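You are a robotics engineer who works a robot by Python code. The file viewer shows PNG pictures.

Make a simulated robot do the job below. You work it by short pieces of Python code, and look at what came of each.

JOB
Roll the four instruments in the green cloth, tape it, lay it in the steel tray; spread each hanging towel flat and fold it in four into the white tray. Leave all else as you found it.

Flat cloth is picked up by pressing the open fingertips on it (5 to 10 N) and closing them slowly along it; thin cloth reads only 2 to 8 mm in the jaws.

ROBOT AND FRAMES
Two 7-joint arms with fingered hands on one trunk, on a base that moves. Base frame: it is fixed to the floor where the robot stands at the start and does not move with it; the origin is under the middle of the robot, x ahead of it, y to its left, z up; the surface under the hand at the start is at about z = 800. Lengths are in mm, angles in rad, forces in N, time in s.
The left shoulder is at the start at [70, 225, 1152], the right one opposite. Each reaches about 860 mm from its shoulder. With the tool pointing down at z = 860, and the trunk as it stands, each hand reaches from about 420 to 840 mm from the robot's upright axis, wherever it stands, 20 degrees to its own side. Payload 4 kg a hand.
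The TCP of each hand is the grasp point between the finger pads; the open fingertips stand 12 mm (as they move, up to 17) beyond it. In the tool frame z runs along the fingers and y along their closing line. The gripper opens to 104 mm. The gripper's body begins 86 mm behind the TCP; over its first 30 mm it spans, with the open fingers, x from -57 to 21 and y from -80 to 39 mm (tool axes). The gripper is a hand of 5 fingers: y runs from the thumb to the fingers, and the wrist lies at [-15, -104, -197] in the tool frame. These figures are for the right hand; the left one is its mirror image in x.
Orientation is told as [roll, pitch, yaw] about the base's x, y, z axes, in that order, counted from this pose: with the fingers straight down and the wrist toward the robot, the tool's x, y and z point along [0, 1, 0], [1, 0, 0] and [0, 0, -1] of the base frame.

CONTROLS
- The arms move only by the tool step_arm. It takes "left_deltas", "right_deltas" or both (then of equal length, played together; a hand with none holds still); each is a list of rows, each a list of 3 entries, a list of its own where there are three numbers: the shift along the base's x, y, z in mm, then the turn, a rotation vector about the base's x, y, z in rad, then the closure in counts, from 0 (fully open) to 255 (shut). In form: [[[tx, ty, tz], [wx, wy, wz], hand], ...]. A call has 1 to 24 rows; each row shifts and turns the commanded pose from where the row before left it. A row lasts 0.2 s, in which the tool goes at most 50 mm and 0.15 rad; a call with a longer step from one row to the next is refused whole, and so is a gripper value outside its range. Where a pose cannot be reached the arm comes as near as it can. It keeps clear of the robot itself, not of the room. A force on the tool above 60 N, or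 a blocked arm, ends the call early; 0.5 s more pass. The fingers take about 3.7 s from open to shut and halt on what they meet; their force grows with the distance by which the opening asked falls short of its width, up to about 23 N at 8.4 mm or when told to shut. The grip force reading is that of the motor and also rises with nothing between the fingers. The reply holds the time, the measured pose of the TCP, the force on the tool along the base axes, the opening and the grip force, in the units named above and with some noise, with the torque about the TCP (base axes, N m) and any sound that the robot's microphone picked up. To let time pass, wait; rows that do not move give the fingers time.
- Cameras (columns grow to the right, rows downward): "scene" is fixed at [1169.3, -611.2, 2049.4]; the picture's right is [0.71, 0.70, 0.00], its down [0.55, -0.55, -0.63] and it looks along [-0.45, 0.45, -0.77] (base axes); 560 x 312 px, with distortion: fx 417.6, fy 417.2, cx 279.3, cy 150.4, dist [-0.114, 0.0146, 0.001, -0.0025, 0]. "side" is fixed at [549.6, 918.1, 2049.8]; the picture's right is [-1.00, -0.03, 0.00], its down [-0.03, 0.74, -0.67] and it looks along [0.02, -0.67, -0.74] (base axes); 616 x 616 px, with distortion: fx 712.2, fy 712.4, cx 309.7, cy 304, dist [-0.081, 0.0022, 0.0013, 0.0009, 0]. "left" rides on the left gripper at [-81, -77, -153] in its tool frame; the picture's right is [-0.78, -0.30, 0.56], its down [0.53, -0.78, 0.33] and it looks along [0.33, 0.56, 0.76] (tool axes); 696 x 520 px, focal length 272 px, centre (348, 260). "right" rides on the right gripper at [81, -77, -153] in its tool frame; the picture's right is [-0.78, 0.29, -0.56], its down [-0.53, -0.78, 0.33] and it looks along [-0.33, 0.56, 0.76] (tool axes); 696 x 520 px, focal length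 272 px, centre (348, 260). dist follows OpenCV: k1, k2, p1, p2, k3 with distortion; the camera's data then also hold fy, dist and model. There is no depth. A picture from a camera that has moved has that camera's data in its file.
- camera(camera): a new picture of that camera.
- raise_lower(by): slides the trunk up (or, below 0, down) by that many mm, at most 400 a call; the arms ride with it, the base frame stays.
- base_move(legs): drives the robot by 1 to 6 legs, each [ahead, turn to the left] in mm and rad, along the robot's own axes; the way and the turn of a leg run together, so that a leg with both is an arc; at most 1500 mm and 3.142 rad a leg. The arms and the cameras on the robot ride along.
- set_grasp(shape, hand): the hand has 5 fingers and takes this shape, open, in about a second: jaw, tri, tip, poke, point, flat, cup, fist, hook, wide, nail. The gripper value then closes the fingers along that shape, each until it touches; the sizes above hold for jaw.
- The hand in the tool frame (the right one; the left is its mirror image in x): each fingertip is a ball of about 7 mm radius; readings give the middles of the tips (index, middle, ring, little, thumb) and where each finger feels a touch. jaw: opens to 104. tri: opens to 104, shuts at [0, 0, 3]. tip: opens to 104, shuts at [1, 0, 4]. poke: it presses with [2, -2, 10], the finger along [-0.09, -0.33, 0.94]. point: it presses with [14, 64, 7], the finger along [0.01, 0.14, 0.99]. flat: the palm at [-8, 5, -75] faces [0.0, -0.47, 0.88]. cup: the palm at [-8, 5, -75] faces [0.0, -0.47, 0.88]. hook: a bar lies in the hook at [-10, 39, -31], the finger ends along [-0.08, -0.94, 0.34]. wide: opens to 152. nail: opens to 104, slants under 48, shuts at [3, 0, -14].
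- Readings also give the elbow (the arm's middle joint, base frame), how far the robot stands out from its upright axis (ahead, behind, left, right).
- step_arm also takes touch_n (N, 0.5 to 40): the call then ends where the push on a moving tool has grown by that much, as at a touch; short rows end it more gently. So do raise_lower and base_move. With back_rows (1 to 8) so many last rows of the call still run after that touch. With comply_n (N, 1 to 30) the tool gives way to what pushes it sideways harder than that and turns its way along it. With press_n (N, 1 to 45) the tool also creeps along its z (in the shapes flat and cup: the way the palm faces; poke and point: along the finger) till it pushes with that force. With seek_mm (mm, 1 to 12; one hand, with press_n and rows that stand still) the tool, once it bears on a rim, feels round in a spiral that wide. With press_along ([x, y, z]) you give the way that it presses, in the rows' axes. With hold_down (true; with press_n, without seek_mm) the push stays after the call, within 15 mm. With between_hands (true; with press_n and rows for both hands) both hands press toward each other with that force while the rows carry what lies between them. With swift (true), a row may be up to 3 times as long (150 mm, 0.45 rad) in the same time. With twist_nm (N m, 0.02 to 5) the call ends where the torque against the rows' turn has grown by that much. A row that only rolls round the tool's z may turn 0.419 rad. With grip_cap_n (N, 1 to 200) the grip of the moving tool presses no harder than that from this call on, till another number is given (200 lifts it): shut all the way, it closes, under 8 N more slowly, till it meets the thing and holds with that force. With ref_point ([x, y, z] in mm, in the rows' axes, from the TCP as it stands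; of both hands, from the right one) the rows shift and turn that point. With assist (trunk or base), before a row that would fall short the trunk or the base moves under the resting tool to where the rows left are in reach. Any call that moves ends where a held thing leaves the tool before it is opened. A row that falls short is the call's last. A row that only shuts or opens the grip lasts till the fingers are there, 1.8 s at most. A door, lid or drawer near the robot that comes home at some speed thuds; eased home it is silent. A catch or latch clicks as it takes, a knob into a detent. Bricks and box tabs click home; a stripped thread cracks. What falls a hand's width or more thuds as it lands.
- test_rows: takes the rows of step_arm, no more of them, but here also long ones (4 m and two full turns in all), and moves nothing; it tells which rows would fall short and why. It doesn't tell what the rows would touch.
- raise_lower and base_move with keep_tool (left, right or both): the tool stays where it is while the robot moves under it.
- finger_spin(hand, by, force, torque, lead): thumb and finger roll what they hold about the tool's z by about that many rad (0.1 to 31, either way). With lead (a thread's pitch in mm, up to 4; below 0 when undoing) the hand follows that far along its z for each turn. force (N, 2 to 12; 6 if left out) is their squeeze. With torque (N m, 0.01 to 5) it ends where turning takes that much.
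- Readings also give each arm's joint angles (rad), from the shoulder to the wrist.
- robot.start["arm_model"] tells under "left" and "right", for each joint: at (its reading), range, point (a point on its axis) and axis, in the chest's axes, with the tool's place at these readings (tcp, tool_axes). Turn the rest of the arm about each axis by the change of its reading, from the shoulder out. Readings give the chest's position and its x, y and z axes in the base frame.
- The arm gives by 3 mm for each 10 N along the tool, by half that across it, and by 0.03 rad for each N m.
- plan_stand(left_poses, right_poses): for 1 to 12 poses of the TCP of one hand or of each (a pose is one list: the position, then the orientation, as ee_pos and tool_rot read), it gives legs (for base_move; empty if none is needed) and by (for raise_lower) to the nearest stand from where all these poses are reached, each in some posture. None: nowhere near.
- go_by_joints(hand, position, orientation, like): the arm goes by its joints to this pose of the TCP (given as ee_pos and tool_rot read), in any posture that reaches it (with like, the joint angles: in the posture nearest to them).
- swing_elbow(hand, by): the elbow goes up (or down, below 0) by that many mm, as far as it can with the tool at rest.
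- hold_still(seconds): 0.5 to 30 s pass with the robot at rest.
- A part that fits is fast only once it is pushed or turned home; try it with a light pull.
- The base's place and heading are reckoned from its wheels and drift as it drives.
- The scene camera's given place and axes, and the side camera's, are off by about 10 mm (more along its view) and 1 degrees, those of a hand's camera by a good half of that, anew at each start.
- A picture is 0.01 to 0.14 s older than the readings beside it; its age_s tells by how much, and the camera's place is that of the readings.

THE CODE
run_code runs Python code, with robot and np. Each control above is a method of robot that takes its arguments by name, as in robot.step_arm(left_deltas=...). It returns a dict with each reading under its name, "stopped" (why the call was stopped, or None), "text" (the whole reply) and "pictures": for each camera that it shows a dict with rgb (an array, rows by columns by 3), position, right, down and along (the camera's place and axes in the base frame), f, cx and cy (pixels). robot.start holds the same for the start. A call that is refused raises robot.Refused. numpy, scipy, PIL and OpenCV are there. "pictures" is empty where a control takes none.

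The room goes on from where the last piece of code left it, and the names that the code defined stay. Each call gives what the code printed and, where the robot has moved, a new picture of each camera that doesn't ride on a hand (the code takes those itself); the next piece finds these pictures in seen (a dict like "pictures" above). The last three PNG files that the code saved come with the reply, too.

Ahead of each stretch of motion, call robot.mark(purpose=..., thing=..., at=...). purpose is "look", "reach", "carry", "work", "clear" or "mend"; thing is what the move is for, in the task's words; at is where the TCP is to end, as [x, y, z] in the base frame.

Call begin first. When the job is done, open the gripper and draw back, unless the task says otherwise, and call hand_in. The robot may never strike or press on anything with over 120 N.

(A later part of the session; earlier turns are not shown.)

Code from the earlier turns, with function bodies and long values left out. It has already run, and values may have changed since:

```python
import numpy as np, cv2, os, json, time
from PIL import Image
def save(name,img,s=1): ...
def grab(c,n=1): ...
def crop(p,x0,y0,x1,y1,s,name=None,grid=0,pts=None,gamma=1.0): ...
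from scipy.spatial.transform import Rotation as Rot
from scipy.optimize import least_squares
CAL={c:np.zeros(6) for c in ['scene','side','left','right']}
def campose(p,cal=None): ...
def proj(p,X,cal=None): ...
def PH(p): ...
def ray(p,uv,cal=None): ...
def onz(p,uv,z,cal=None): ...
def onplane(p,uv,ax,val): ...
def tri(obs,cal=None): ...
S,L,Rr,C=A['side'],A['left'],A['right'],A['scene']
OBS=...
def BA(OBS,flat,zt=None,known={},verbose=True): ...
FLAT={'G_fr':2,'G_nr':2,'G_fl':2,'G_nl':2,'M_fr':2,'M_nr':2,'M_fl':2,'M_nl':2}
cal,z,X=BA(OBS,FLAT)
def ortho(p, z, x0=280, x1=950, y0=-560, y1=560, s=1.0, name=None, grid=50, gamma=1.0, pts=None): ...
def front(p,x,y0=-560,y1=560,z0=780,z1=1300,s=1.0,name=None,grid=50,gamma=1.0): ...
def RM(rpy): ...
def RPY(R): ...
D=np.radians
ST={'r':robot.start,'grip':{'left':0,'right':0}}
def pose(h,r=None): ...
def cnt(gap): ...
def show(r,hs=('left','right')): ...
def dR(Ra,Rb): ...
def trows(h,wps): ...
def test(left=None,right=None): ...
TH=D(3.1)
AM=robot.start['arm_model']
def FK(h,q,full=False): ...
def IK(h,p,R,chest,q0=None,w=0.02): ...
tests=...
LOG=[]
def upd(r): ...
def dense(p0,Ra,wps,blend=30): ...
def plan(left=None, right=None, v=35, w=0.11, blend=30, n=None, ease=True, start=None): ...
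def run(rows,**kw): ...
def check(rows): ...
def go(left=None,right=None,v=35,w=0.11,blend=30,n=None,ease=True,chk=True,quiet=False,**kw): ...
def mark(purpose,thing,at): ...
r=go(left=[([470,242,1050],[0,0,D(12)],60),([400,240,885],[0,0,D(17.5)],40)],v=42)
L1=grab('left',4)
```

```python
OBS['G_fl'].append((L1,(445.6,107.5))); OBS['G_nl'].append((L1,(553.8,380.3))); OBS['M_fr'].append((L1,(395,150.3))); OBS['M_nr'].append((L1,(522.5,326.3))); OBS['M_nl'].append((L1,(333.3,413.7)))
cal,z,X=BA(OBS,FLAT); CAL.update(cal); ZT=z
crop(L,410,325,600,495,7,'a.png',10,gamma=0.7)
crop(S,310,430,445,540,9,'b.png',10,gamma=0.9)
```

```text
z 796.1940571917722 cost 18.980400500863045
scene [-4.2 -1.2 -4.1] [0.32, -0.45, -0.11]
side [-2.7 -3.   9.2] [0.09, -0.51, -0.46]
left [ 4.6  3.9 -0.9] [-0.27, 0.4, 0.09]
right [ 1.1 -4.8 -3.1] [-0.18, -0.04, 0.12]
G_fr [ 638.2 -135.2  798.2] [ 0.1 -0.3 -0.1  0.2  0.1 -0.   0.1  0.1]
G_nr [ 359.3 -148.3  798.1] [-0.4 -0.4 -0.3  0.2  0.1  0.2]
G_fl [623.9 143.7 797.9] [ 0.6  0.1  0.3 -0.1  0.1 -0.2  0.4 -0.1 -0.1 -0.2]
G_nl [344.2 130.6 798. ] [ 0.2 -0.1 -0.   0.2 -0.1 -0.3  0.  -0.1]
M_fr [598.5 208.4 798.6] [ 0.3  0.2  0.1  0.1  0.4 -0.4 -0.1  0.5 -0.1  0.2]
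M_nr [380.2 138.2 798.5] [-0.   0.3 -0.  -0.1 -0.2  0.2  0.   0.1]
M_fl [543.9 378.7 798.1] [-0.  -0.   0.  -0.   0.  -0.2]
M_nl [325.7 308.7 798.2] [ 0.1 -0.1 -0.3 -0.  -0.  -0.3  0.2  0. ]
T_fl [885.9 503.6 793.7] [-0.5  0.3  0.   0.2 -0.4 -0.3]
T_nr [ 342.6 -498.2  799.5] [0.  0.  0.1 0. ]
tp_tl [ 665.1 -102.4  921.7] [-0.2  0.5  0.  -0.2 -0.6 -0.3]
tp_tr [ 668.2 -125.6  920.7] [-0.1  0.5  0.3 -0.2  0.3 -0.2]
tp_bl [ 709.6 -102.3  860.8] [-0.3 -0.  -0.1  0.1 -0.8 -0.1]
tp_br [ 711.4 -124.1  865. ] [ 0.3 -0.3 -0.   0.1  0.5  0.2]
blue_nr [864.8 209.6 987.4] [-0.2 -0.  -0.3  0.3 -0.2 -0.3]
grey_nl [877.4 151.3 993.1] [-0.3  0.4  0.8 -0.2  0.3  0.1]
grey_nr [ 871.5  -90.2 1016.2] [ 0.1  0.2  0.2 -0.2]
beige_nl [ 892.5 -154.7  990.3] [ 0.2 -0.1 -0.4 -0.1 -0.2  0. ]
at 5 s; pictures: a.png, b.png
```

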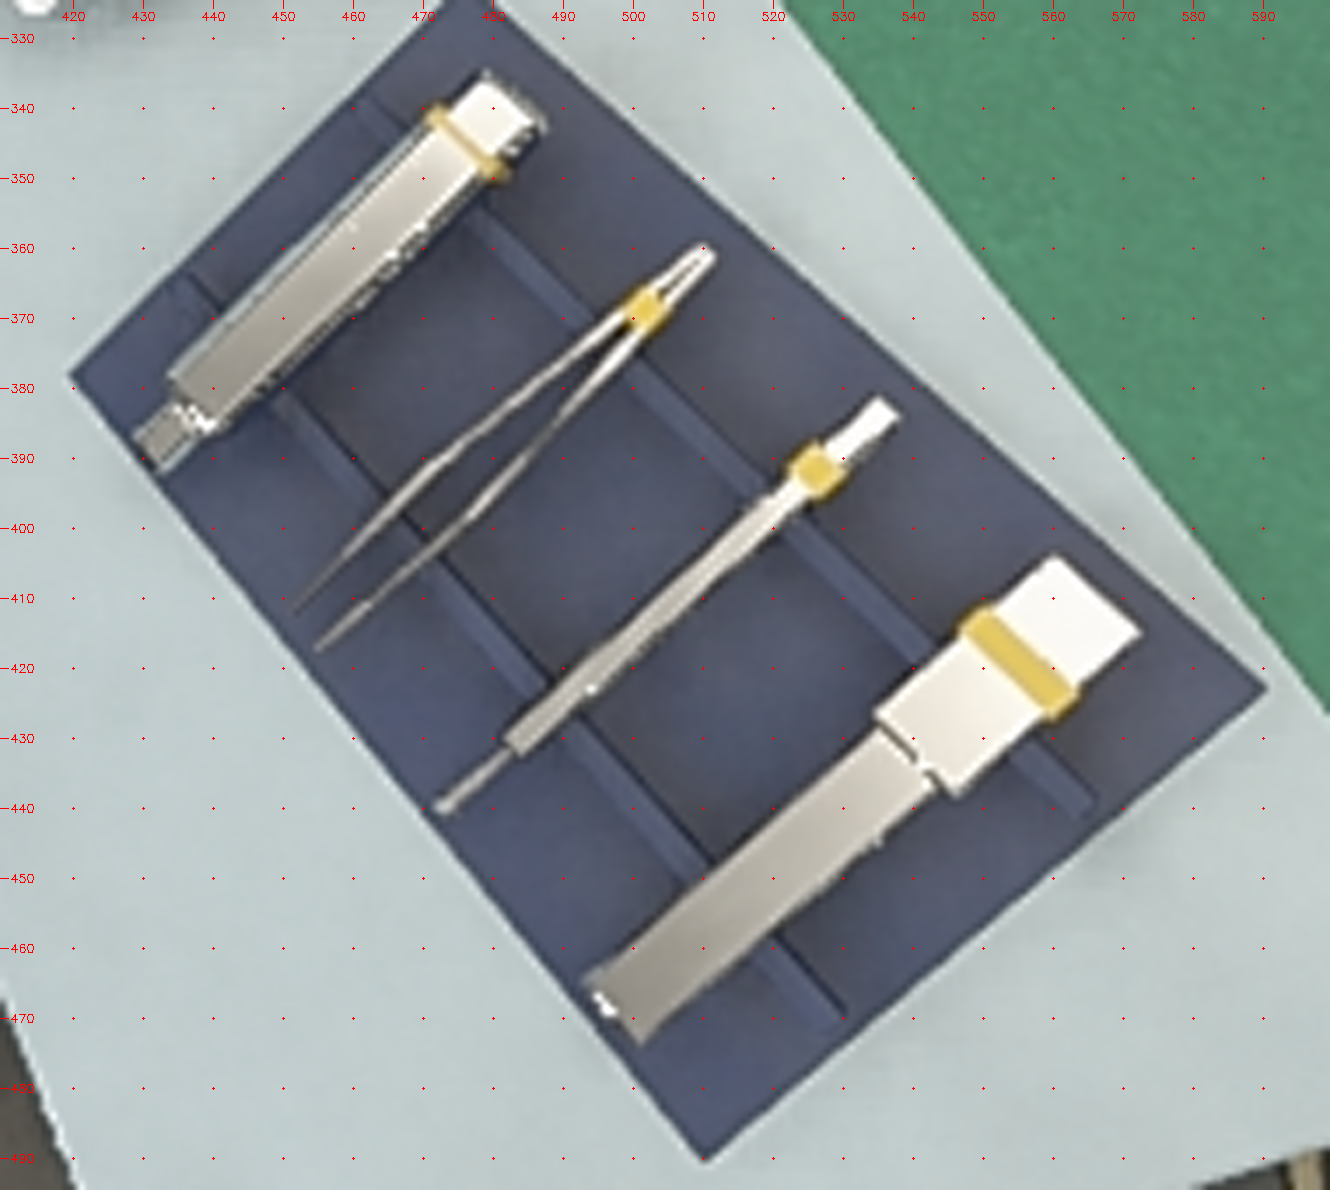

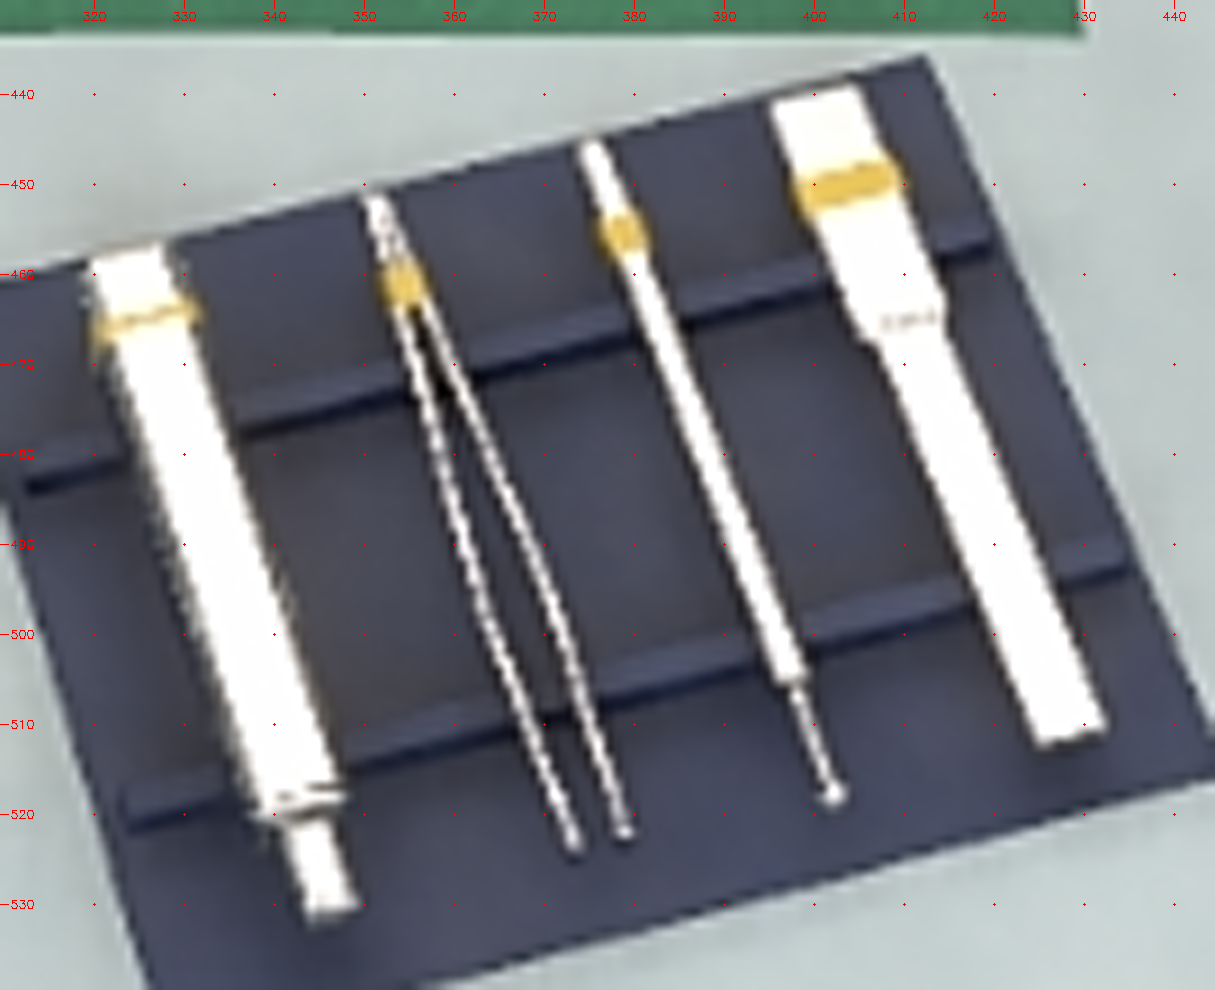

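```python
IO={
'I1 end far':[(L,(560.2,404)),(L1,(472.5,280)),(S,(395.2,440.7))],
'I1 end near':[(L,(572.3,415)),(L1,(487.7,301)),(S,(404.7,438.8))],
'I1 band':[(L,(555,419)),(L1,(451,306)),(S,(403.7,450))],
'I1 step far':[(L,(534.5,426.3)),(L1,(408.5,315.5))],
'I1 tip near':[(L,(501,473.7)),(S,(432.3,510.5)),(L1,(326,382))],
'I1 tip far':[(L,(493.3,464.3)),(S,(424.5,512.5))],
'I2 end':[(L,(536.5,382.5)),(L1,(444,239)),(S,(375,445))],
'I2 band':[(L,(526,391.6)),(L1,(420,253.5)),(S,(378.7,455.3))],
'I2 step':[(L,(482.5,431)),(L1,(327.5,311.5)),(S,(397.5,505))],
'I2 tip':[(L,(472.5,440)),(S,(402,518))],
'I3 end':[(L,(510.8,360.3)),(L1,(417,200.5)),(S,(351.2,451))],
'I3 band':[(L,(501.5,368.7)),(L1,(397,214.5)),(S,(354.3,461))],
'I3 tipn':[(L,(454.5,417.5)),(S,(379,522))],
'I3 tipf':[(L,(451.7,412)),(S,(373.5,523.5))],
'I4 band':[(L,(475.5,344)),(L1,(370.5,172)),(S,(326.3,464.5))],
'I4 end':[(L,(482.8,338.5)),(L1,(384,161)),(S,(323.7,457.3))],
'I4 step':[(L,(436.5,382)),(S,(343,517))],
'I4 tip':[(L,(430.5,389)),(S,(346.5,530))],
'rib end':[(L,(564.5,440.5)),(L1,(453,348.5)),(S,(419.5,455))],
'rib end2':[(L,(529,470.5)),(L1,(368.5,388.5)),(S,(434.5,491))],
}
IX={}
for k,o in IO.items():
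    IX[k],e=tri(o); print(k,IX[k],e)
```

```text
I1 end far [417.3 160.8 813.7] [ 0.  0.  0. -0. -0.  0.]
I1 end near [398.9 154.6 813.7] [-0.  -0.3 -0.1  0.4 -0.4 -0.5]
I1 band [400.7 180.9 813.1] [ 0.  -0.2 -0.   0.   0.2  0. ]
I1 step far [399.5 216.5 813.3] [-0.2  0.3  0.1 -0.1]
I1 tip near [352.6 306.5 811.7] [-0.3 -0.3  0.  -0.2  0.   0.2]
I1 tip far [367.2 311.2 811.2] [-0.  -0.1  0.1 -0. ]
I2 end [457.5 173.9 816.3] [-0.3  0.2  0.1 -0.1  0.1  0. ]
I2 band [450.7 196.6 816.2] [ 0.1 -0.2 -0.1  0.1  0.1 -0. ]
I2 step [417.7 300.1 815.9] [-0.  -0.3 -0.1  0.2 -0.1 -0.1]
I2 tip [409.6 325.3 814.4] [-0.1 -0.2  0.2  0. ]
I3 end [504.8 189.8 817.4] [-0.  -0.  -0.   0.1 -0.1 -0.1]
I3 band [498.3 211.8 816.9] [ 0.2 -0.3 -0.1  0.1  0.1  0.1]
I3 tipn [452.3 337.  818.9] [-0.1 -0.3  0.3  0. ]
I3 tipf [462.2 338.5 815.1] [-0.1 -0.2  0.2  0. ]
I4 band [553.3 229.1 829.6] [ 0.4  0.3 -0.1 -0.1 -0.4  0.1]
I4 end [558.2 212.2 829.8] [-0.4 -0.2  0.   0.3 -0.1 -0.6]
I4 step [519.3 336.  831.9] [ 0.   0.1 -0.1 -0. ]
I4 tip [512.5 356.8 823.2] [ 0.   0.2 -0.2 -0. ]
rib end [369.7 187.4 807.4] [-0.1 -0.1  0.   0.1 -0.  -0.1]
rib end2 [345.4 263.6 807.5] [-0.9  0.5  0.4 -0.  -0.1 -0.5]
at 5 s; pictures: none, as the robot has not moved
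```

```python
G0=np.array([351.8,-8.9]); U=np.array([np.cos(TH),np.sin(TH)]); V=np.array([-np.sin(TH),np.cos(TH)])
def W(u,v,z): return np.r_[G0+u*U+v*V,z]
def UV(p): p=np.array(p,float); return np.array([(p[...,:2]-G0)@U,(p[...,:2]-G0)@V,p[...,2]]).T
def grip(gl=None,gr=None,n=1,quiet=False,**kw):
    rows={}
    if gl is not None: rows['left']=[[[0,0,0],[0,0,0],cnt(gl)]]*n
    if gr is not None: rows['right']=[[[0,0,0],[0,0,0],cnt(gr)]]*n
    r=run(rows,**kw)
    if not quiet: show(r,list(rows))
    return r
YI=D(17.6)
mark('reach','first instrument',[384.5,233.3,813.5])
go(left=[([385,233.5,842],[0,0,YI],32),([384.8,233.4,813.8],[0,0,YI],32)],v=22,blend=12)
Lp=grab('left',2)
r=grip(gl=0,n=2,grip_cap_n=9); print(r['text'])
Lq=grab('left',2)
Image.fromarray(np.hstack([crop(Lp,270,190,500,440,2.6,gamma=0.7),crop(Lq,270,190,500,440,2.6,gamma=0.7)])).save('a.png')
```

```text
t 6.2 stopped: None
  left [385.2 232.8 815.6] rpy [ 0.1 -0.1 17.4] F [0.  0.  3.2] gap 30.0 gf 0.0
   left_touch [[-10.8, 23.6, 12.0], None, None, None, [-2.7, -26.8, 11.9]]
   left joints allow a turn about the tool's z of [1.222, -1.222]
t 8.1 stopped: None
  left [384.9 233.5 814. ] rpy [ 0.2  0.1 17.4] F [-1.6  1.1 -0.1] gap 7.2 gf 9.7
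   left_mean force [-2.0, 0.36, 4.19]
   right_mean force [0.34, -0.42, -0.21]
   left joints allow a turn about the tool's z of [1.222, -1.222]
time_s: 8.1
left_ee_pos: [384.9, 233.5, 814.0]
left_tool_rot: [0.003, 0.002, 0.304]
left_contact_force: [-1.6, 1.1, -0.1]
left_mean force: [-2.0, 0.36, 4.19]
left_moment: [-0.24, -0.29, -0.11]
left_finger_gap: 7.2
left_finger_force: 9.7
left_shape: jaw
left_fingertips: [[-6.0, 6.1, 2.5], [10.9, 8.2, 3.0], [28.4, 7.3, -0.1], [43.1, 5.8, -12.1], [-0.3, -4.1, -0.5]]
left_joint angles: [1.204, 0.99, -2.075, 2.276, 0.197, -1.37, 2.016]
left_elbow: [249.0, 491.0, 1153.0]
right_ee_pos: [491.8, -129.4, 1339.4]
right_tool_rot: [0.0, 0.002, 0.0]
right_contact_force: [0.1, -0.1, -0.8]
right_mean force: [0.34, -0.42, -0.21]
right_moment: [0.13, -0.11, -0.08]
right_finger_gap: 103.6
right_finger_force: 0.1
right_shape: jaw
right_fingertips: [[6.5, 57.9, 2.6], [-10.9, 59.9, 4.6], [-28.2, 58.7, 0.0], [-42.4, 57.4, -19.8], [0.6, -59.2, 1.8]]
right_joint angles: [2.272, 0.644, -1.485, 1.721, -1.508, 1.681, -2.059]
right_elbow: [280.0, -407.0, 1411.0]
left joints allow a turn about the tool's z of: [1.222, -1.222]
trunk travel left (down, up): [-727.0, 213.0]
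robot x, y, heading: [-4.2, -2.6, 0.003]
stands out: [570.0, 270.0, 560.0, 480.0]
chest position: [0.0, -0.1, 1231.6]
chest axes: [[1.0, 0.0, 0.0001], [0.0, 1.0, 0.0001], [-0.0001, -0.0001, 1.0]]
at 8 s; pictures: scene, side, a.png
```

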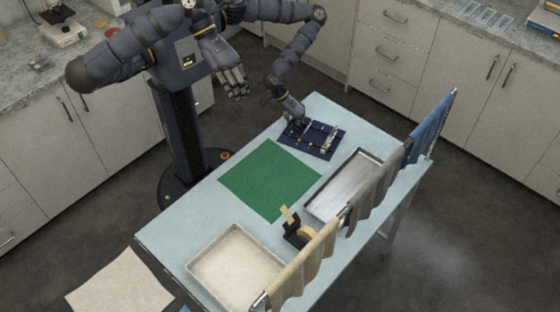

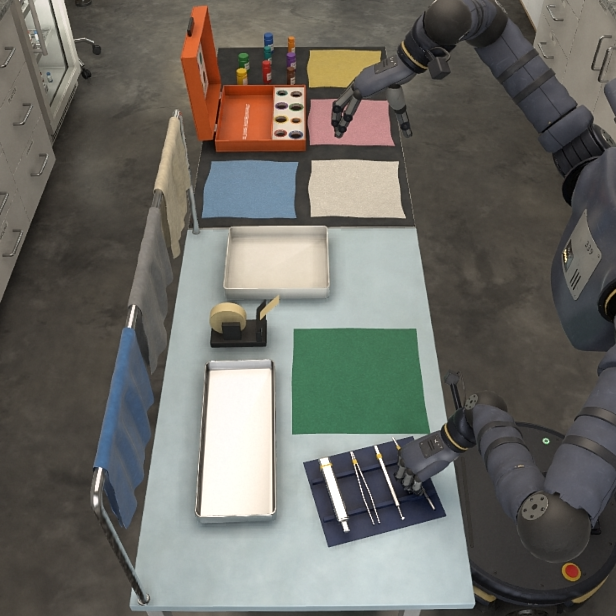

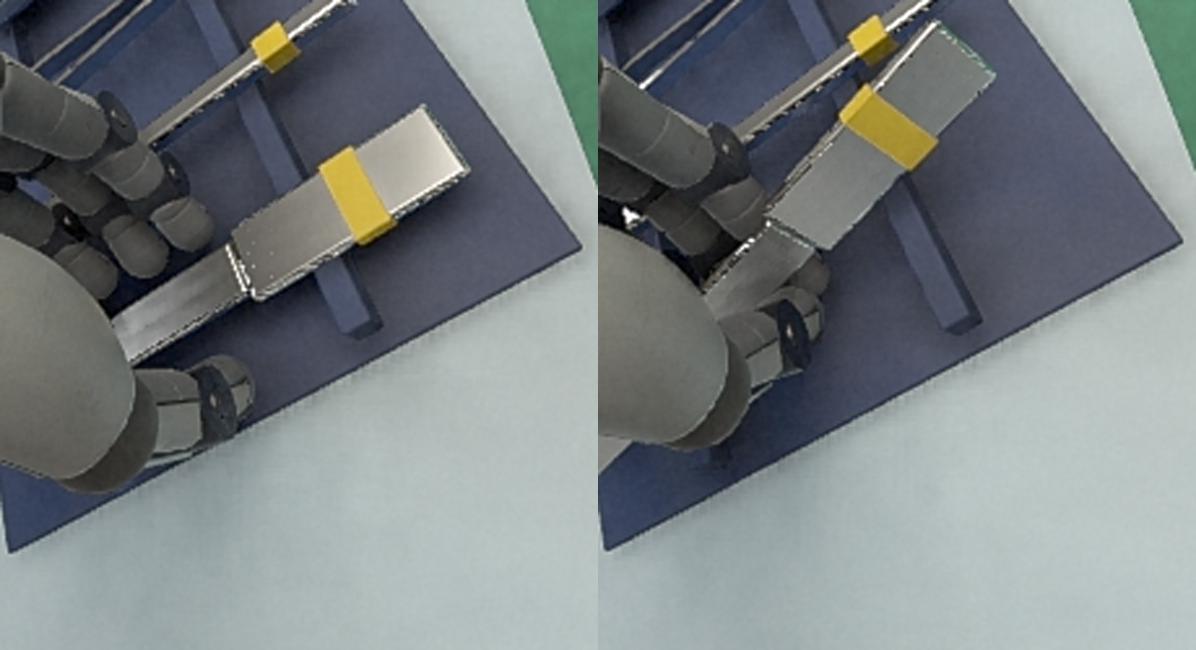

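```python
print({k:v for k,v in LOG[-1].items() if 'touch' in k})
FLAT={'G_fr':1.5,'G_nr':1.5,'G_fl':1.5,'G_nl':1.5,'M_fr':3,'M_nr':3,'M_fl':3,'M_nl':3}
crop(Lp,260,60,600,460,3,'a.png',10,gamma=0.7)
Sq=grab('side',3)
crop(Sq,350,410,480,530,7,'b.png',10,gamma=0.7)
crop(Lq,280,170,460,380,5,'c.png',10,gamma=0.6)
for k in ['G_fl','G_nl','M_fr','M_nr','M_nl']: print(k,proj(Lp,X[k]))
```

```text
{}
G_fl [[415.   44.8]]
G_nl [[531.8 351.5]]
M_fr [[358.6  99.8]]
M_nr [[493.9 285.3]]
M_nl [[273.4 402.8]]
at 8 s; pictures: a.png, b.png, c.png
```

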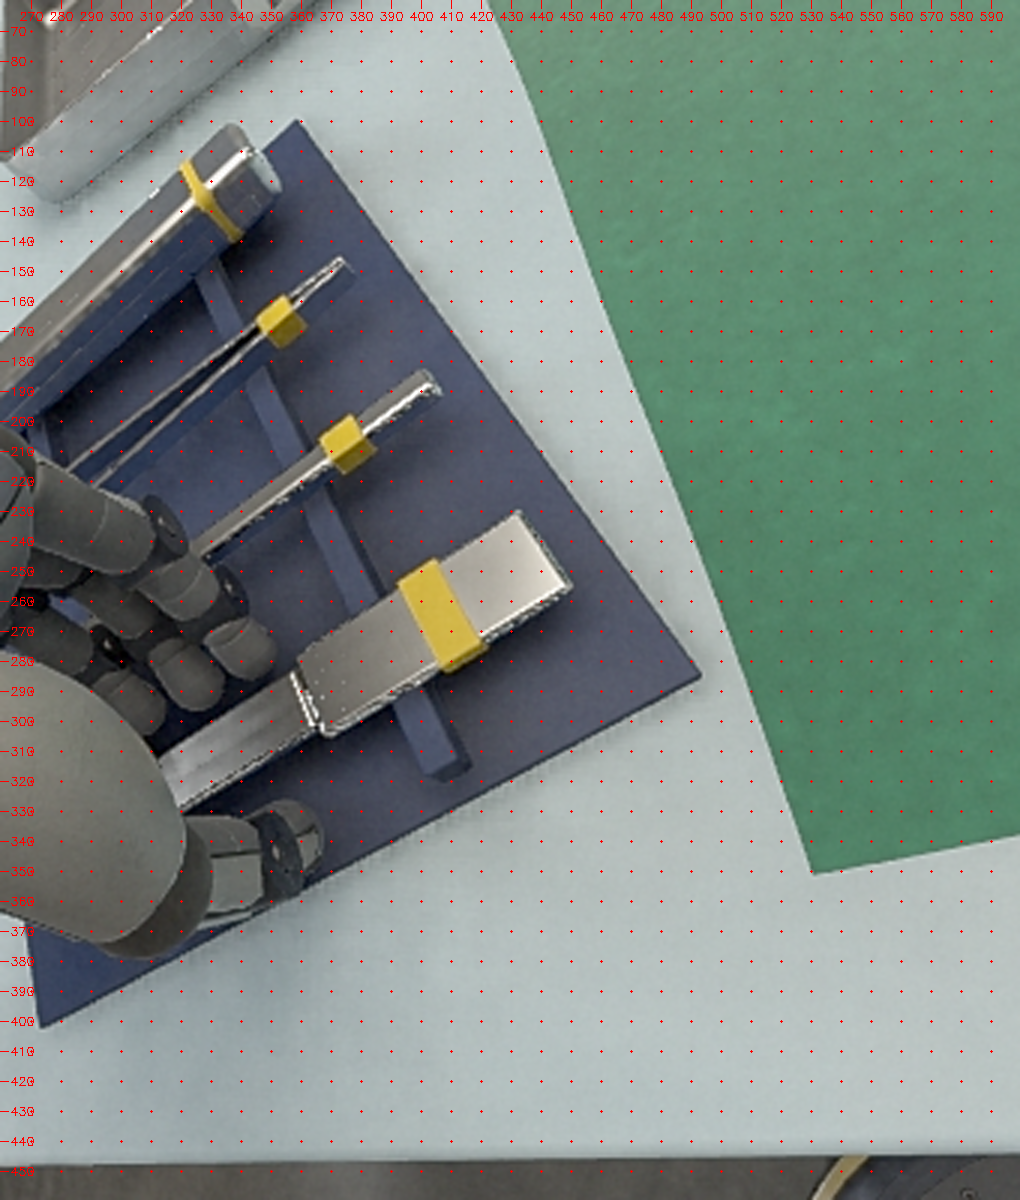

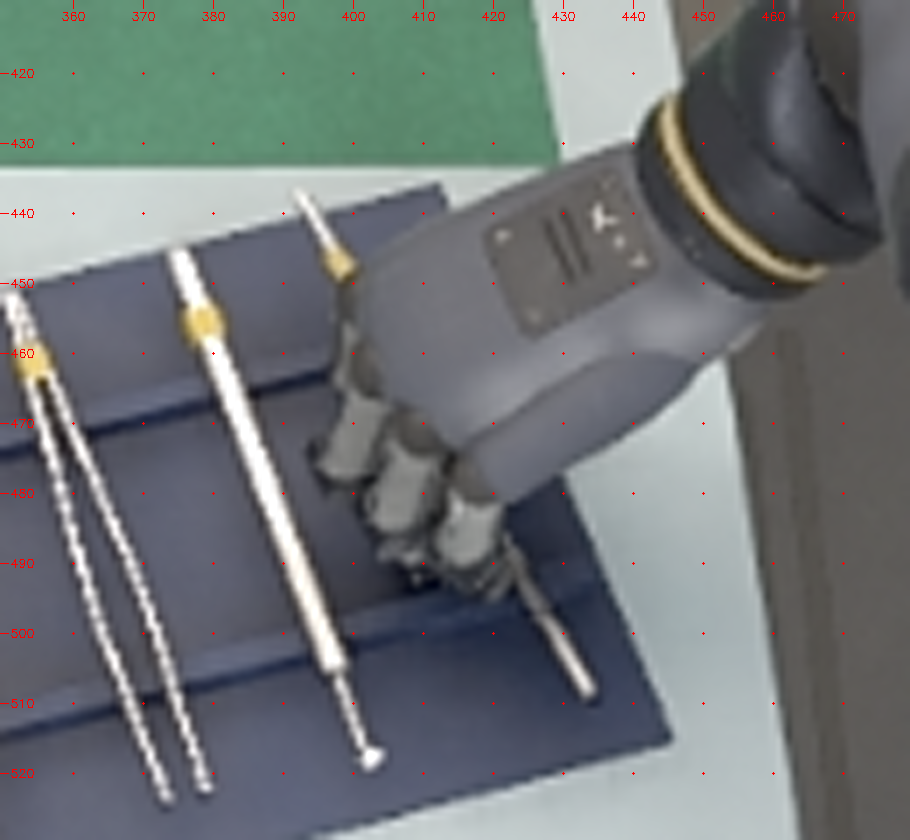

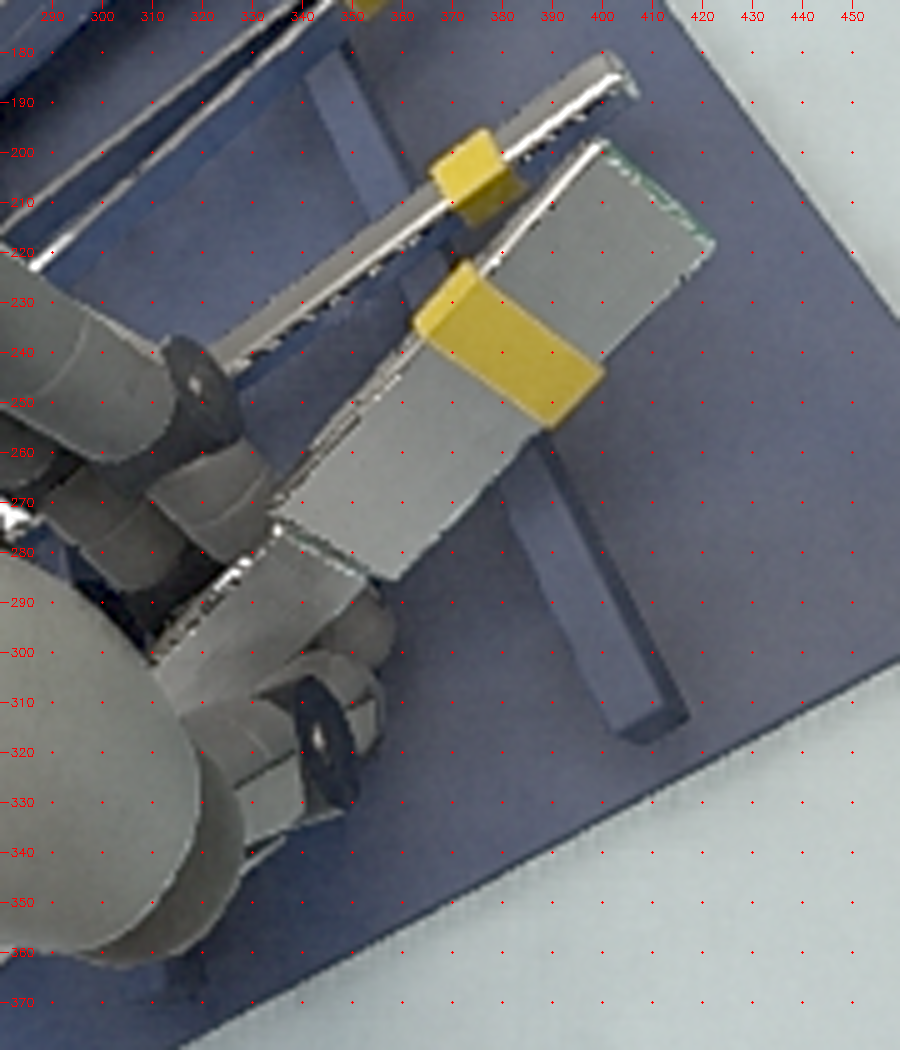

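```python
OBS['G_nl'].append((Lp,(530.5,351.2))); OBS['M_fr'].append((Lp,(358.5,99.5))); OBS['M_nr'].append((Lp,(493.7,285.2))); OBS['M_nl'].append((Lp,(273.3,402.3)))
cal,z,X=BA(OBS,FLAT,zt=800.3); CAL.update(cal); ZT=z
for k,o in IO.items():
    IX[k],e=tri(o); print(k,IX[k],e)
print('held: end top',tri([(Lq,(399.5,198)),(Sq,(392.3,436.5))]))
print('band top',tri([(Lq,(369,229)),(Sq,(397.7,446.8))]))
print('tip', onz(Sq,(433.5,508.5),830),onz(Sq,(433.5,508.5),838))
Cq=grab('scene',4); crop(Cq,265,90,350,165,10,'a.png',10,gamma=0.7)
```

```text
z 800.2134529881355 cost 20.409223967937745
scene [-4.3 -1.  -7.5] [0.38, -0.43, -0.17]
side [-2.5 -7.5  7.6] [0.03, -0.57, -0.46]
left [ 3.2  1.2 -4.1] [-0.27, 0.31, 0.09]
right [ 3.6 -5.7 -5.4] [-0.07, 0.01, 0.15]
G_fr [ 639.8 -135.8  801.8] [ 0.1 -0.2 -0.1  0.2  0.1  0.   0.1  0.2]
G_nr [ 360.9 -148.9  801.7] [-0.4 -0.3 -0.3  0.2  0.1  0.3]
G_fl [625.4 143.1 801.7] [ 0.5  0.2  0.3 -0.2  0.1 -0.2  0.5  0.  -0.  -0. ]
G_nl [345.6 130.1 801.8] [ 0.2  0.1 -0.2  0.1 -0.  -0.3 -0.4 -0.3  0.5  0.1]
M_fr [599.6 207.7 803.3] [ 0.4  0.1  0.2  0.1  0.3 -0.4 -0.2  0.4 -0.1  0.  -0.1  0. ]
M_nr [381.4 137.4 803.2] [ 0.1  0.2  0.2 -0.  -0.3  0.1  0.   0.  -0.1 -0.1]
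M_fl [545.  378.  803.1] [-0.  -0.   0.  -0.   0.  -0.2]
M_nl [327.1 307.7 803. ] [ 0.1 -0.2 -0.2 -0.1 -0.  -0.3  0.1 -0.2 -0.1  0.2]
T_fl [886.8 502.9 798.5] [-0.5  0.3  0.   0.2 -0.4 -0.3]
T_nr [ 344.3 -498.7  802.8] [0.  0.  0.1 0. ]
tp_tl [ 666.5 -103.1  925.6] [-0.2  0.5  0.  -0.2 -0.6 -0.3]
tp_tr [ 669.6 -126.2  924.6] [-0.1  0.5  0.3 -0.2  0.3 -0.2]
tp_bl [ 711.  -102.8  864.8] [-0.3 -0.  -0.1  0.1 -0.8 -0.1]
tp_br [ 712.8 -124.7  869. ] [ 0.2 -0.3 -0.   0.1  0.5  0.2]
blue_nr [865.7 209.  992. ] [-0.2  0.  -0.2  0.3 -0.2 -0.3]
grey_nl [878.3 150.8 997.7] [-0.3  0.4  0.8 -0.2  0.3  0.1]
grey_nr [ 872.5  -90.7 1020.6] [ 0.1  0.2  0.2 -0.2]
beige_nl [ 893.6 -155.2  994.6] [ 0.2 -0.1 -0.4 -0.1 -0.2 -0. ]
I1 end far [418.6 160.1 817.8] [ 0.1  0.  -0.  -0.   0.   0.1]
I1 end near [400.2 153.9 817.8] [ 0.  -0.3 -0.1  0.3 -0.3 -0.4]
I1 band [402.  180.2 817.2] [ 0.1 -0.2 -0.  -0.   0.3  0.1]
I1 step far [400.8 215.8 817.4] [-0.2  0.3  0.1 -0.1]
I1 tip near [353.8 305.7 816.1] [-0.2 -0.3  0.1 -0.1  0.   0.2]
I1 tip far [368.4 310.4 815.9] [-0.  -0.1  0.2 -0. ]
I2 end [458.8 173.2 820.4] [-0.2  0.2  0.1 -0.1  0.2  0.1]
I2 band [452.  195.9 820.5] [ 0.1 -0.2 -0.1  0.   0.1  0. ]
I2 step [418.9 299.3 820.3] [ 0.  -0.3 -0.1  0.2 -0.  -0.1]
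I2 tip [410.8 324.5 819.1] [-0.1 -0.2  0.3  0. ]
I3 end [506.1 189.2 821.6] [ 0. -0. -0.  0. -0. -0.]
I3 band [499.5 211.1 821.2] [ 0.3 -0.4 -0.2  0.1  0.1  0.1]
I3 tipn [453.5 336.2 823.7] [-0.1 -0.3  0.3  0. ]
I3 tipf [463.4 337.8 819.8] [-0.1 -0.2  0.2  0. ]
I4 band [554.5 228.4 833.9] [ 0.5  0.3 -0.1 -0.1 -0.4  0.2]
I4 end [559.4 211.6 834.1] [-0.3 -0.2 -0.   0.3 -0.1 -0.5]
I4 step [520.4 335.3 836.6] [ 0.   0.1 -0.1 -0. ]
I4 tip [513.6 356.1 828. ] [ 0.   0.2 -0.2 -0. ]
rib end [371.  186.6 811.6] [-0.  -0.1  0.   0.   0.  -0. ]
rib end2 [346.6 262.8 811.8] [-0.8  0.5  0.4 -0.1  0.  -0.4]
held: end top (array([427.2, 168. , 846.6]), array([-0. ,  0. , -0.1, -0.1]))
band top (array([416.8, 189.8, 844.3]), array([ 0. , -0.1,  0.2,  0.1]))
tip [[353.8 308.7 830. ]] [[355.1 312.6 838. ]]
at 8 s; pictures: a.png
```

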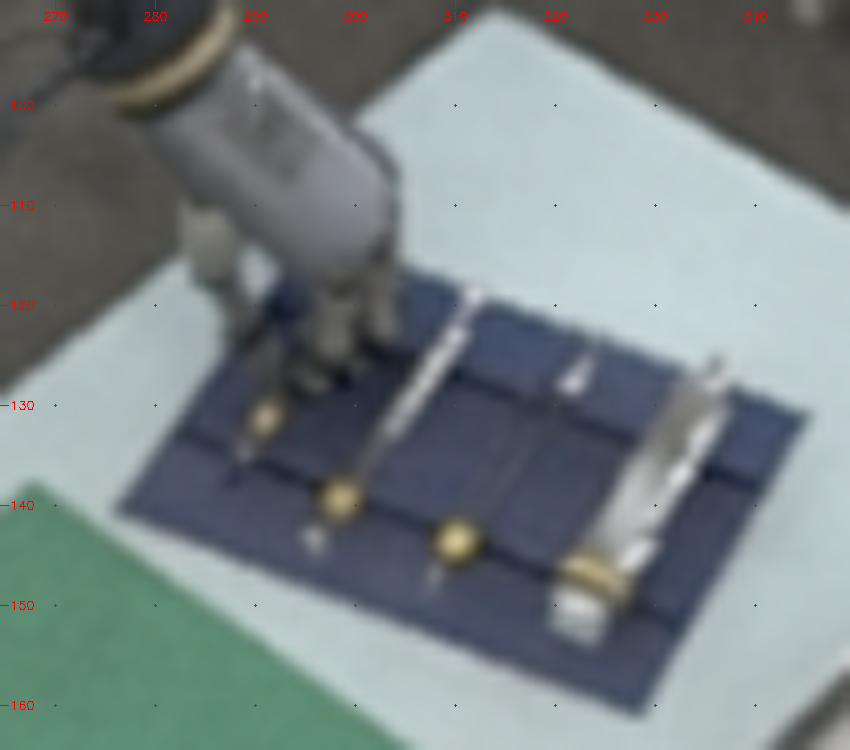

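```python
G0=(X['G_nl'][:2]+X['G_nr'][:2])/2
mark('carry','first instrument',W(100,0,820))
r=go(left=[([386,230,842],None)],v=8)
La=grab('left',2); Sa=grab('side',2)
Image.fromarray(np.hstack([crop(Lq,270,170,470,400,2.6,gamma=0.7),crop(La,270,170,470,400,2.6,gamma=0.7)])).save('a.png')
crop(Sa,350,400,480,530,6,'b.png',10,gamma=0.7)
```

```text
t 9.6 stopped: None
  left [385.9 230.1 842. ] rpy [ 0.2  0.1 17.4] F [-2.6  0.7 -0.5] gap 1.2 gf 8.9
   left_touch [[-6.9, 3.5, 4.3], [9.9, -0.3, 3.6], [26.0, -2.5, 1.9], None, [0.0, -2.2, 2.3]]
   left joints allow a turn about the tool's z of [1.222, -1.222]
at 10 s; pictures: scene, side, a.png, b.png
```

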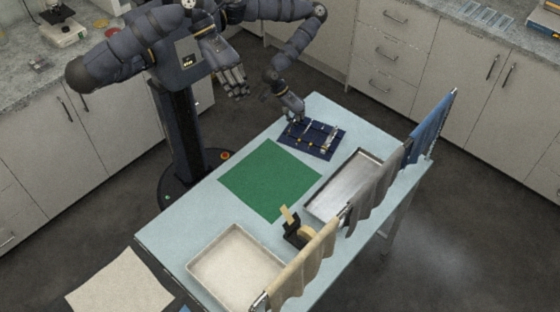

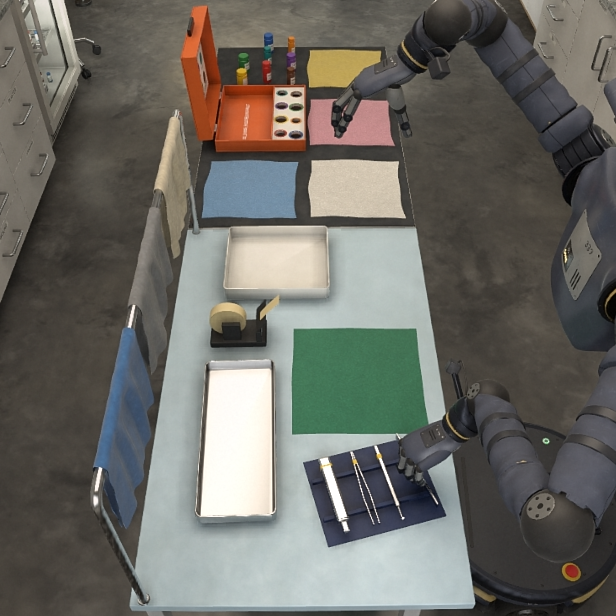

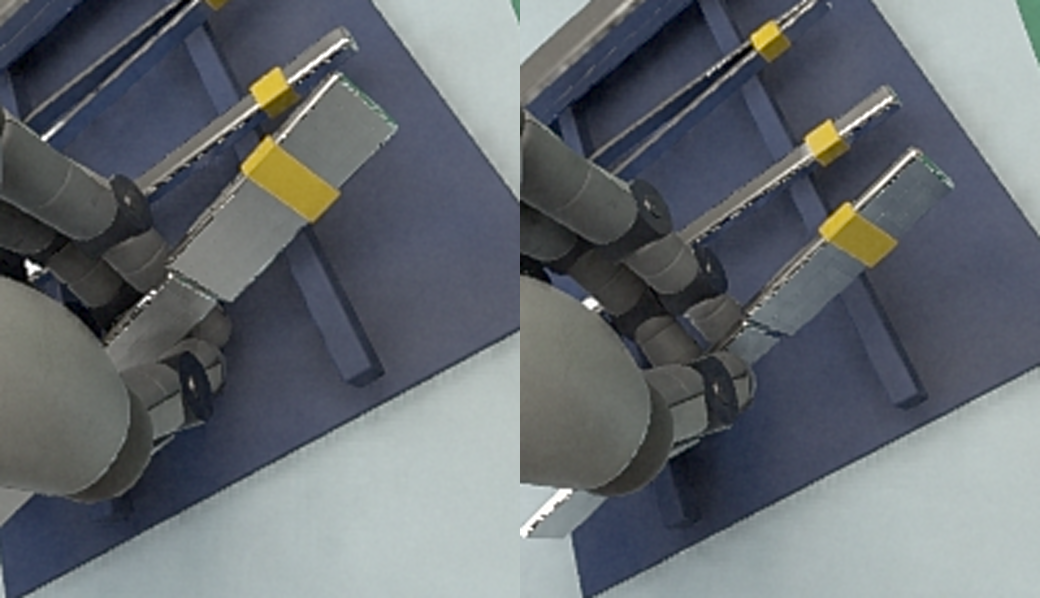

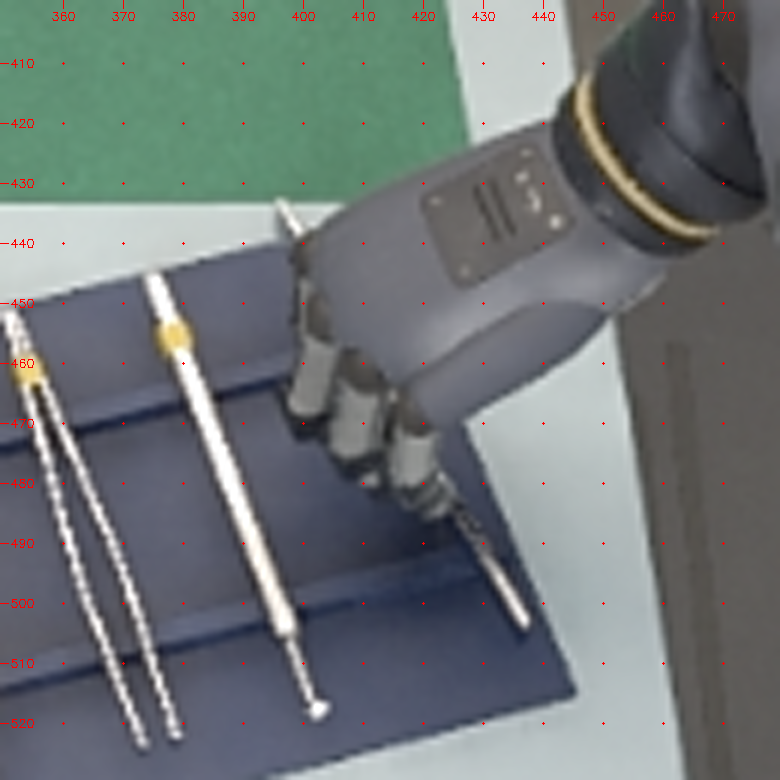

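```python
crop(La,260,200,460,400,5,'a.png',10,gamma=0.7)
p,R=pose('left')
e1,_=tri([(La,(421.5,227.5)),(Sa,(396.2,432.7))]); print(e1,_,(e1-p)@R)
e2,_=tri([(La,(271,373)),(Sa,(437.3,504.3))]); print(e2,_,(e2-p)@R)
print(np.linalg.norm(e1-e2),np.degrees(np.arctan2(e1[0]-e2[0],e2[1]-e1[1])))
```

```text
[419.8 161.9 850.9] [-0.  0. -0. -0.] [-75.2  11.9  -9.2]
[348.4 302.8 835.8] [-0.   0.2 -0.6 -0.1] [ 80.6 -14.    6.5]
158.6744701739885 26.865383440479135
at 10 s; pictures: a.png
```

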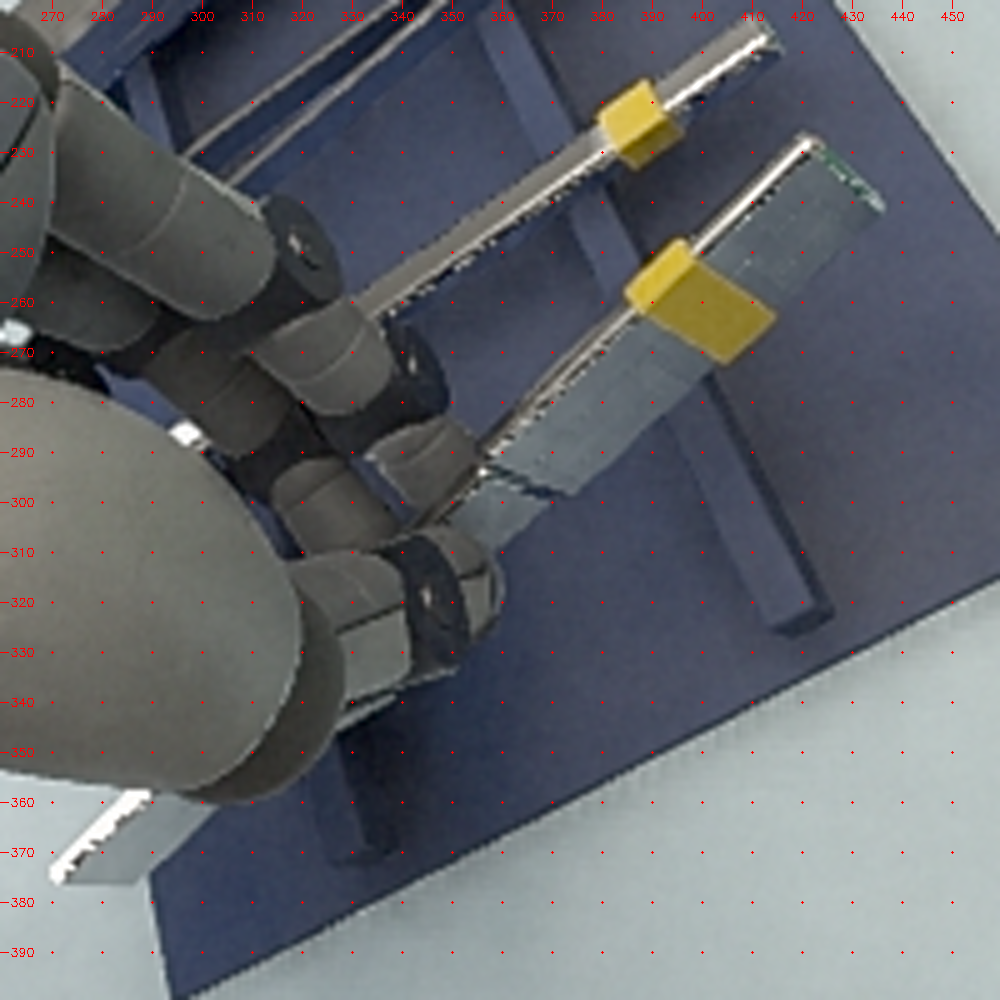

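```python
V3=np.r_[V,0]; U3=np.r_[U,0]
def rotv(ax,a): return Rot.from_rotvec(np.array(ax,float)/np.linalg.norm(ax)*a).as_matrix()
def align(a,b):
    a=a/np.linalg.norm(a); b=b/np.linalg.norm(b); c=np.cross(a,b); s=np.linalg.norm(c)
    return np.eye(3) if s<1e-9 else rotv(c,np.arctan2(s,a@b))
Rn=RM([0,0,TH]); a=np.array([155.8,-25.9,14.0])
Rt=rotv(V3,D(-24))@align(Rn@a,V3)@Rn
pt=W(114,0,805)-Rt@np.array([3,-1,16.])
print(pt,np.degrees(RPY(Rt)))
mark('carry','first instrument',pt)
r=go(left=[([410,170,862],[0,0,D(10)]),(pt+[-3,10,32],Rt),(pt,Rt)],v=30,blend=25)
La=grab('left',2); crop(La,230,120,520,420,3,'a.png',10,gamma=0.7)
```

```text
[461.3  -8.1 819.5] [  9.2 -23.2  -7.1]
t 12.2 stopped: None
  left [461.   -8.7 819.1] rpy [  9.1 -23.5  -6.9] F [-2.2  0.1 -0.6] gap 1.2 gf 8.6
   left_touch [[-7.6, 2.4, 3.8], [9.9, 0.2, 2.8], [27.0, -3.2, 1.5], None, [0.0, -1.4, 2.9]]
   left joints allow a turn about the tool's z of [1.745, -0.698]
at 12 s; pictures: scene, side, a.png
```

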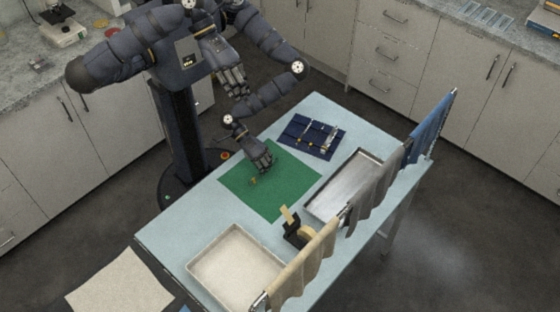

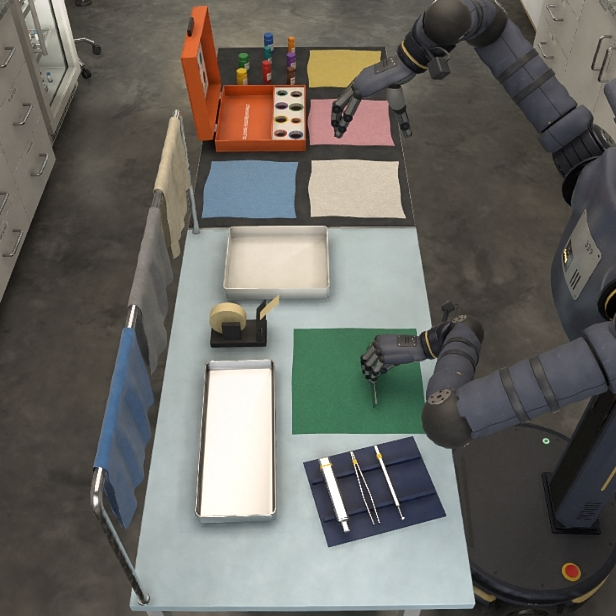

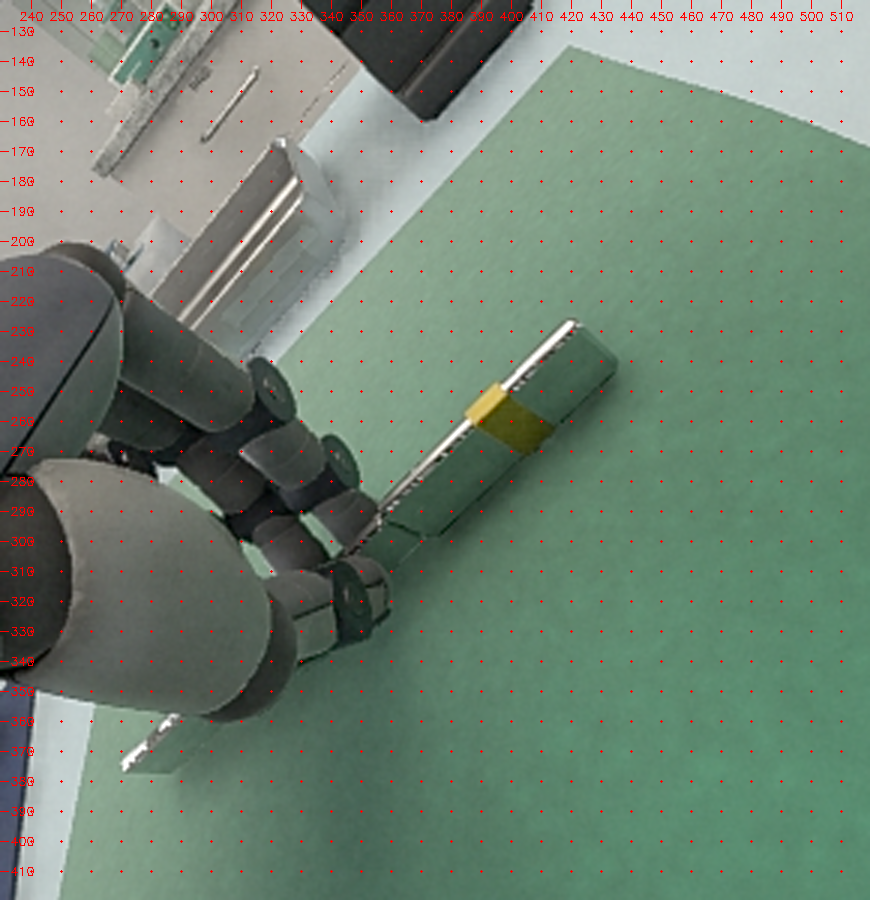

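```python
mark('clear','first instrument',pt+[-6,0,30])
p,R=pose('left')
go(left=[(p+[-3,0,2.5],None,26)],n=5,ease=False)
La=grab('left',1)
mark('reach','second instrument',[434.8,248.8,820])
r=go(left=[(p+[-8,3,32],None,26),([436,225,872],[0,0,YI],26),([434.8,248.8,845],[0,0,YI],26)],v=38,blend=25)
Lb=grab('left',2); Sb=grab('side',2)
crop(La,230,120,520,420,2,'a.png',10,gamma=0.7)
ortho(Lb,816,380,640,-140,330,s=2.5,name='b.png',grid=20,pts=[W(104,v,0) for v in(-80,0,80)]+[IX[k] for k in IX if k[:2]!='I1'])
```

```text
t 14.6 stopped: None
  left [458.4  -8.2 821.9] rpy [  9.1 -23.5  -6.9] F [-1.2  1.5  1.3] gap 26.2 gf 0.0
   left_touch [None, None, None, None, [-3.7, -24.6, 12.4]]
   left joints allow a turn about the tool's z of [1.745, -1.047]
t 17.0 stopped: None
  left [434.6 249.2 844.8] rpy [ 0.2  0.3 17.6] F [-2.5 -0.4  0.4] gap 24.6 gf 0.0
   left joints allow a turn about the tool's z of [1.047, -1.396]
at 17 s; pictures: scene, side, a.png, b.png
```

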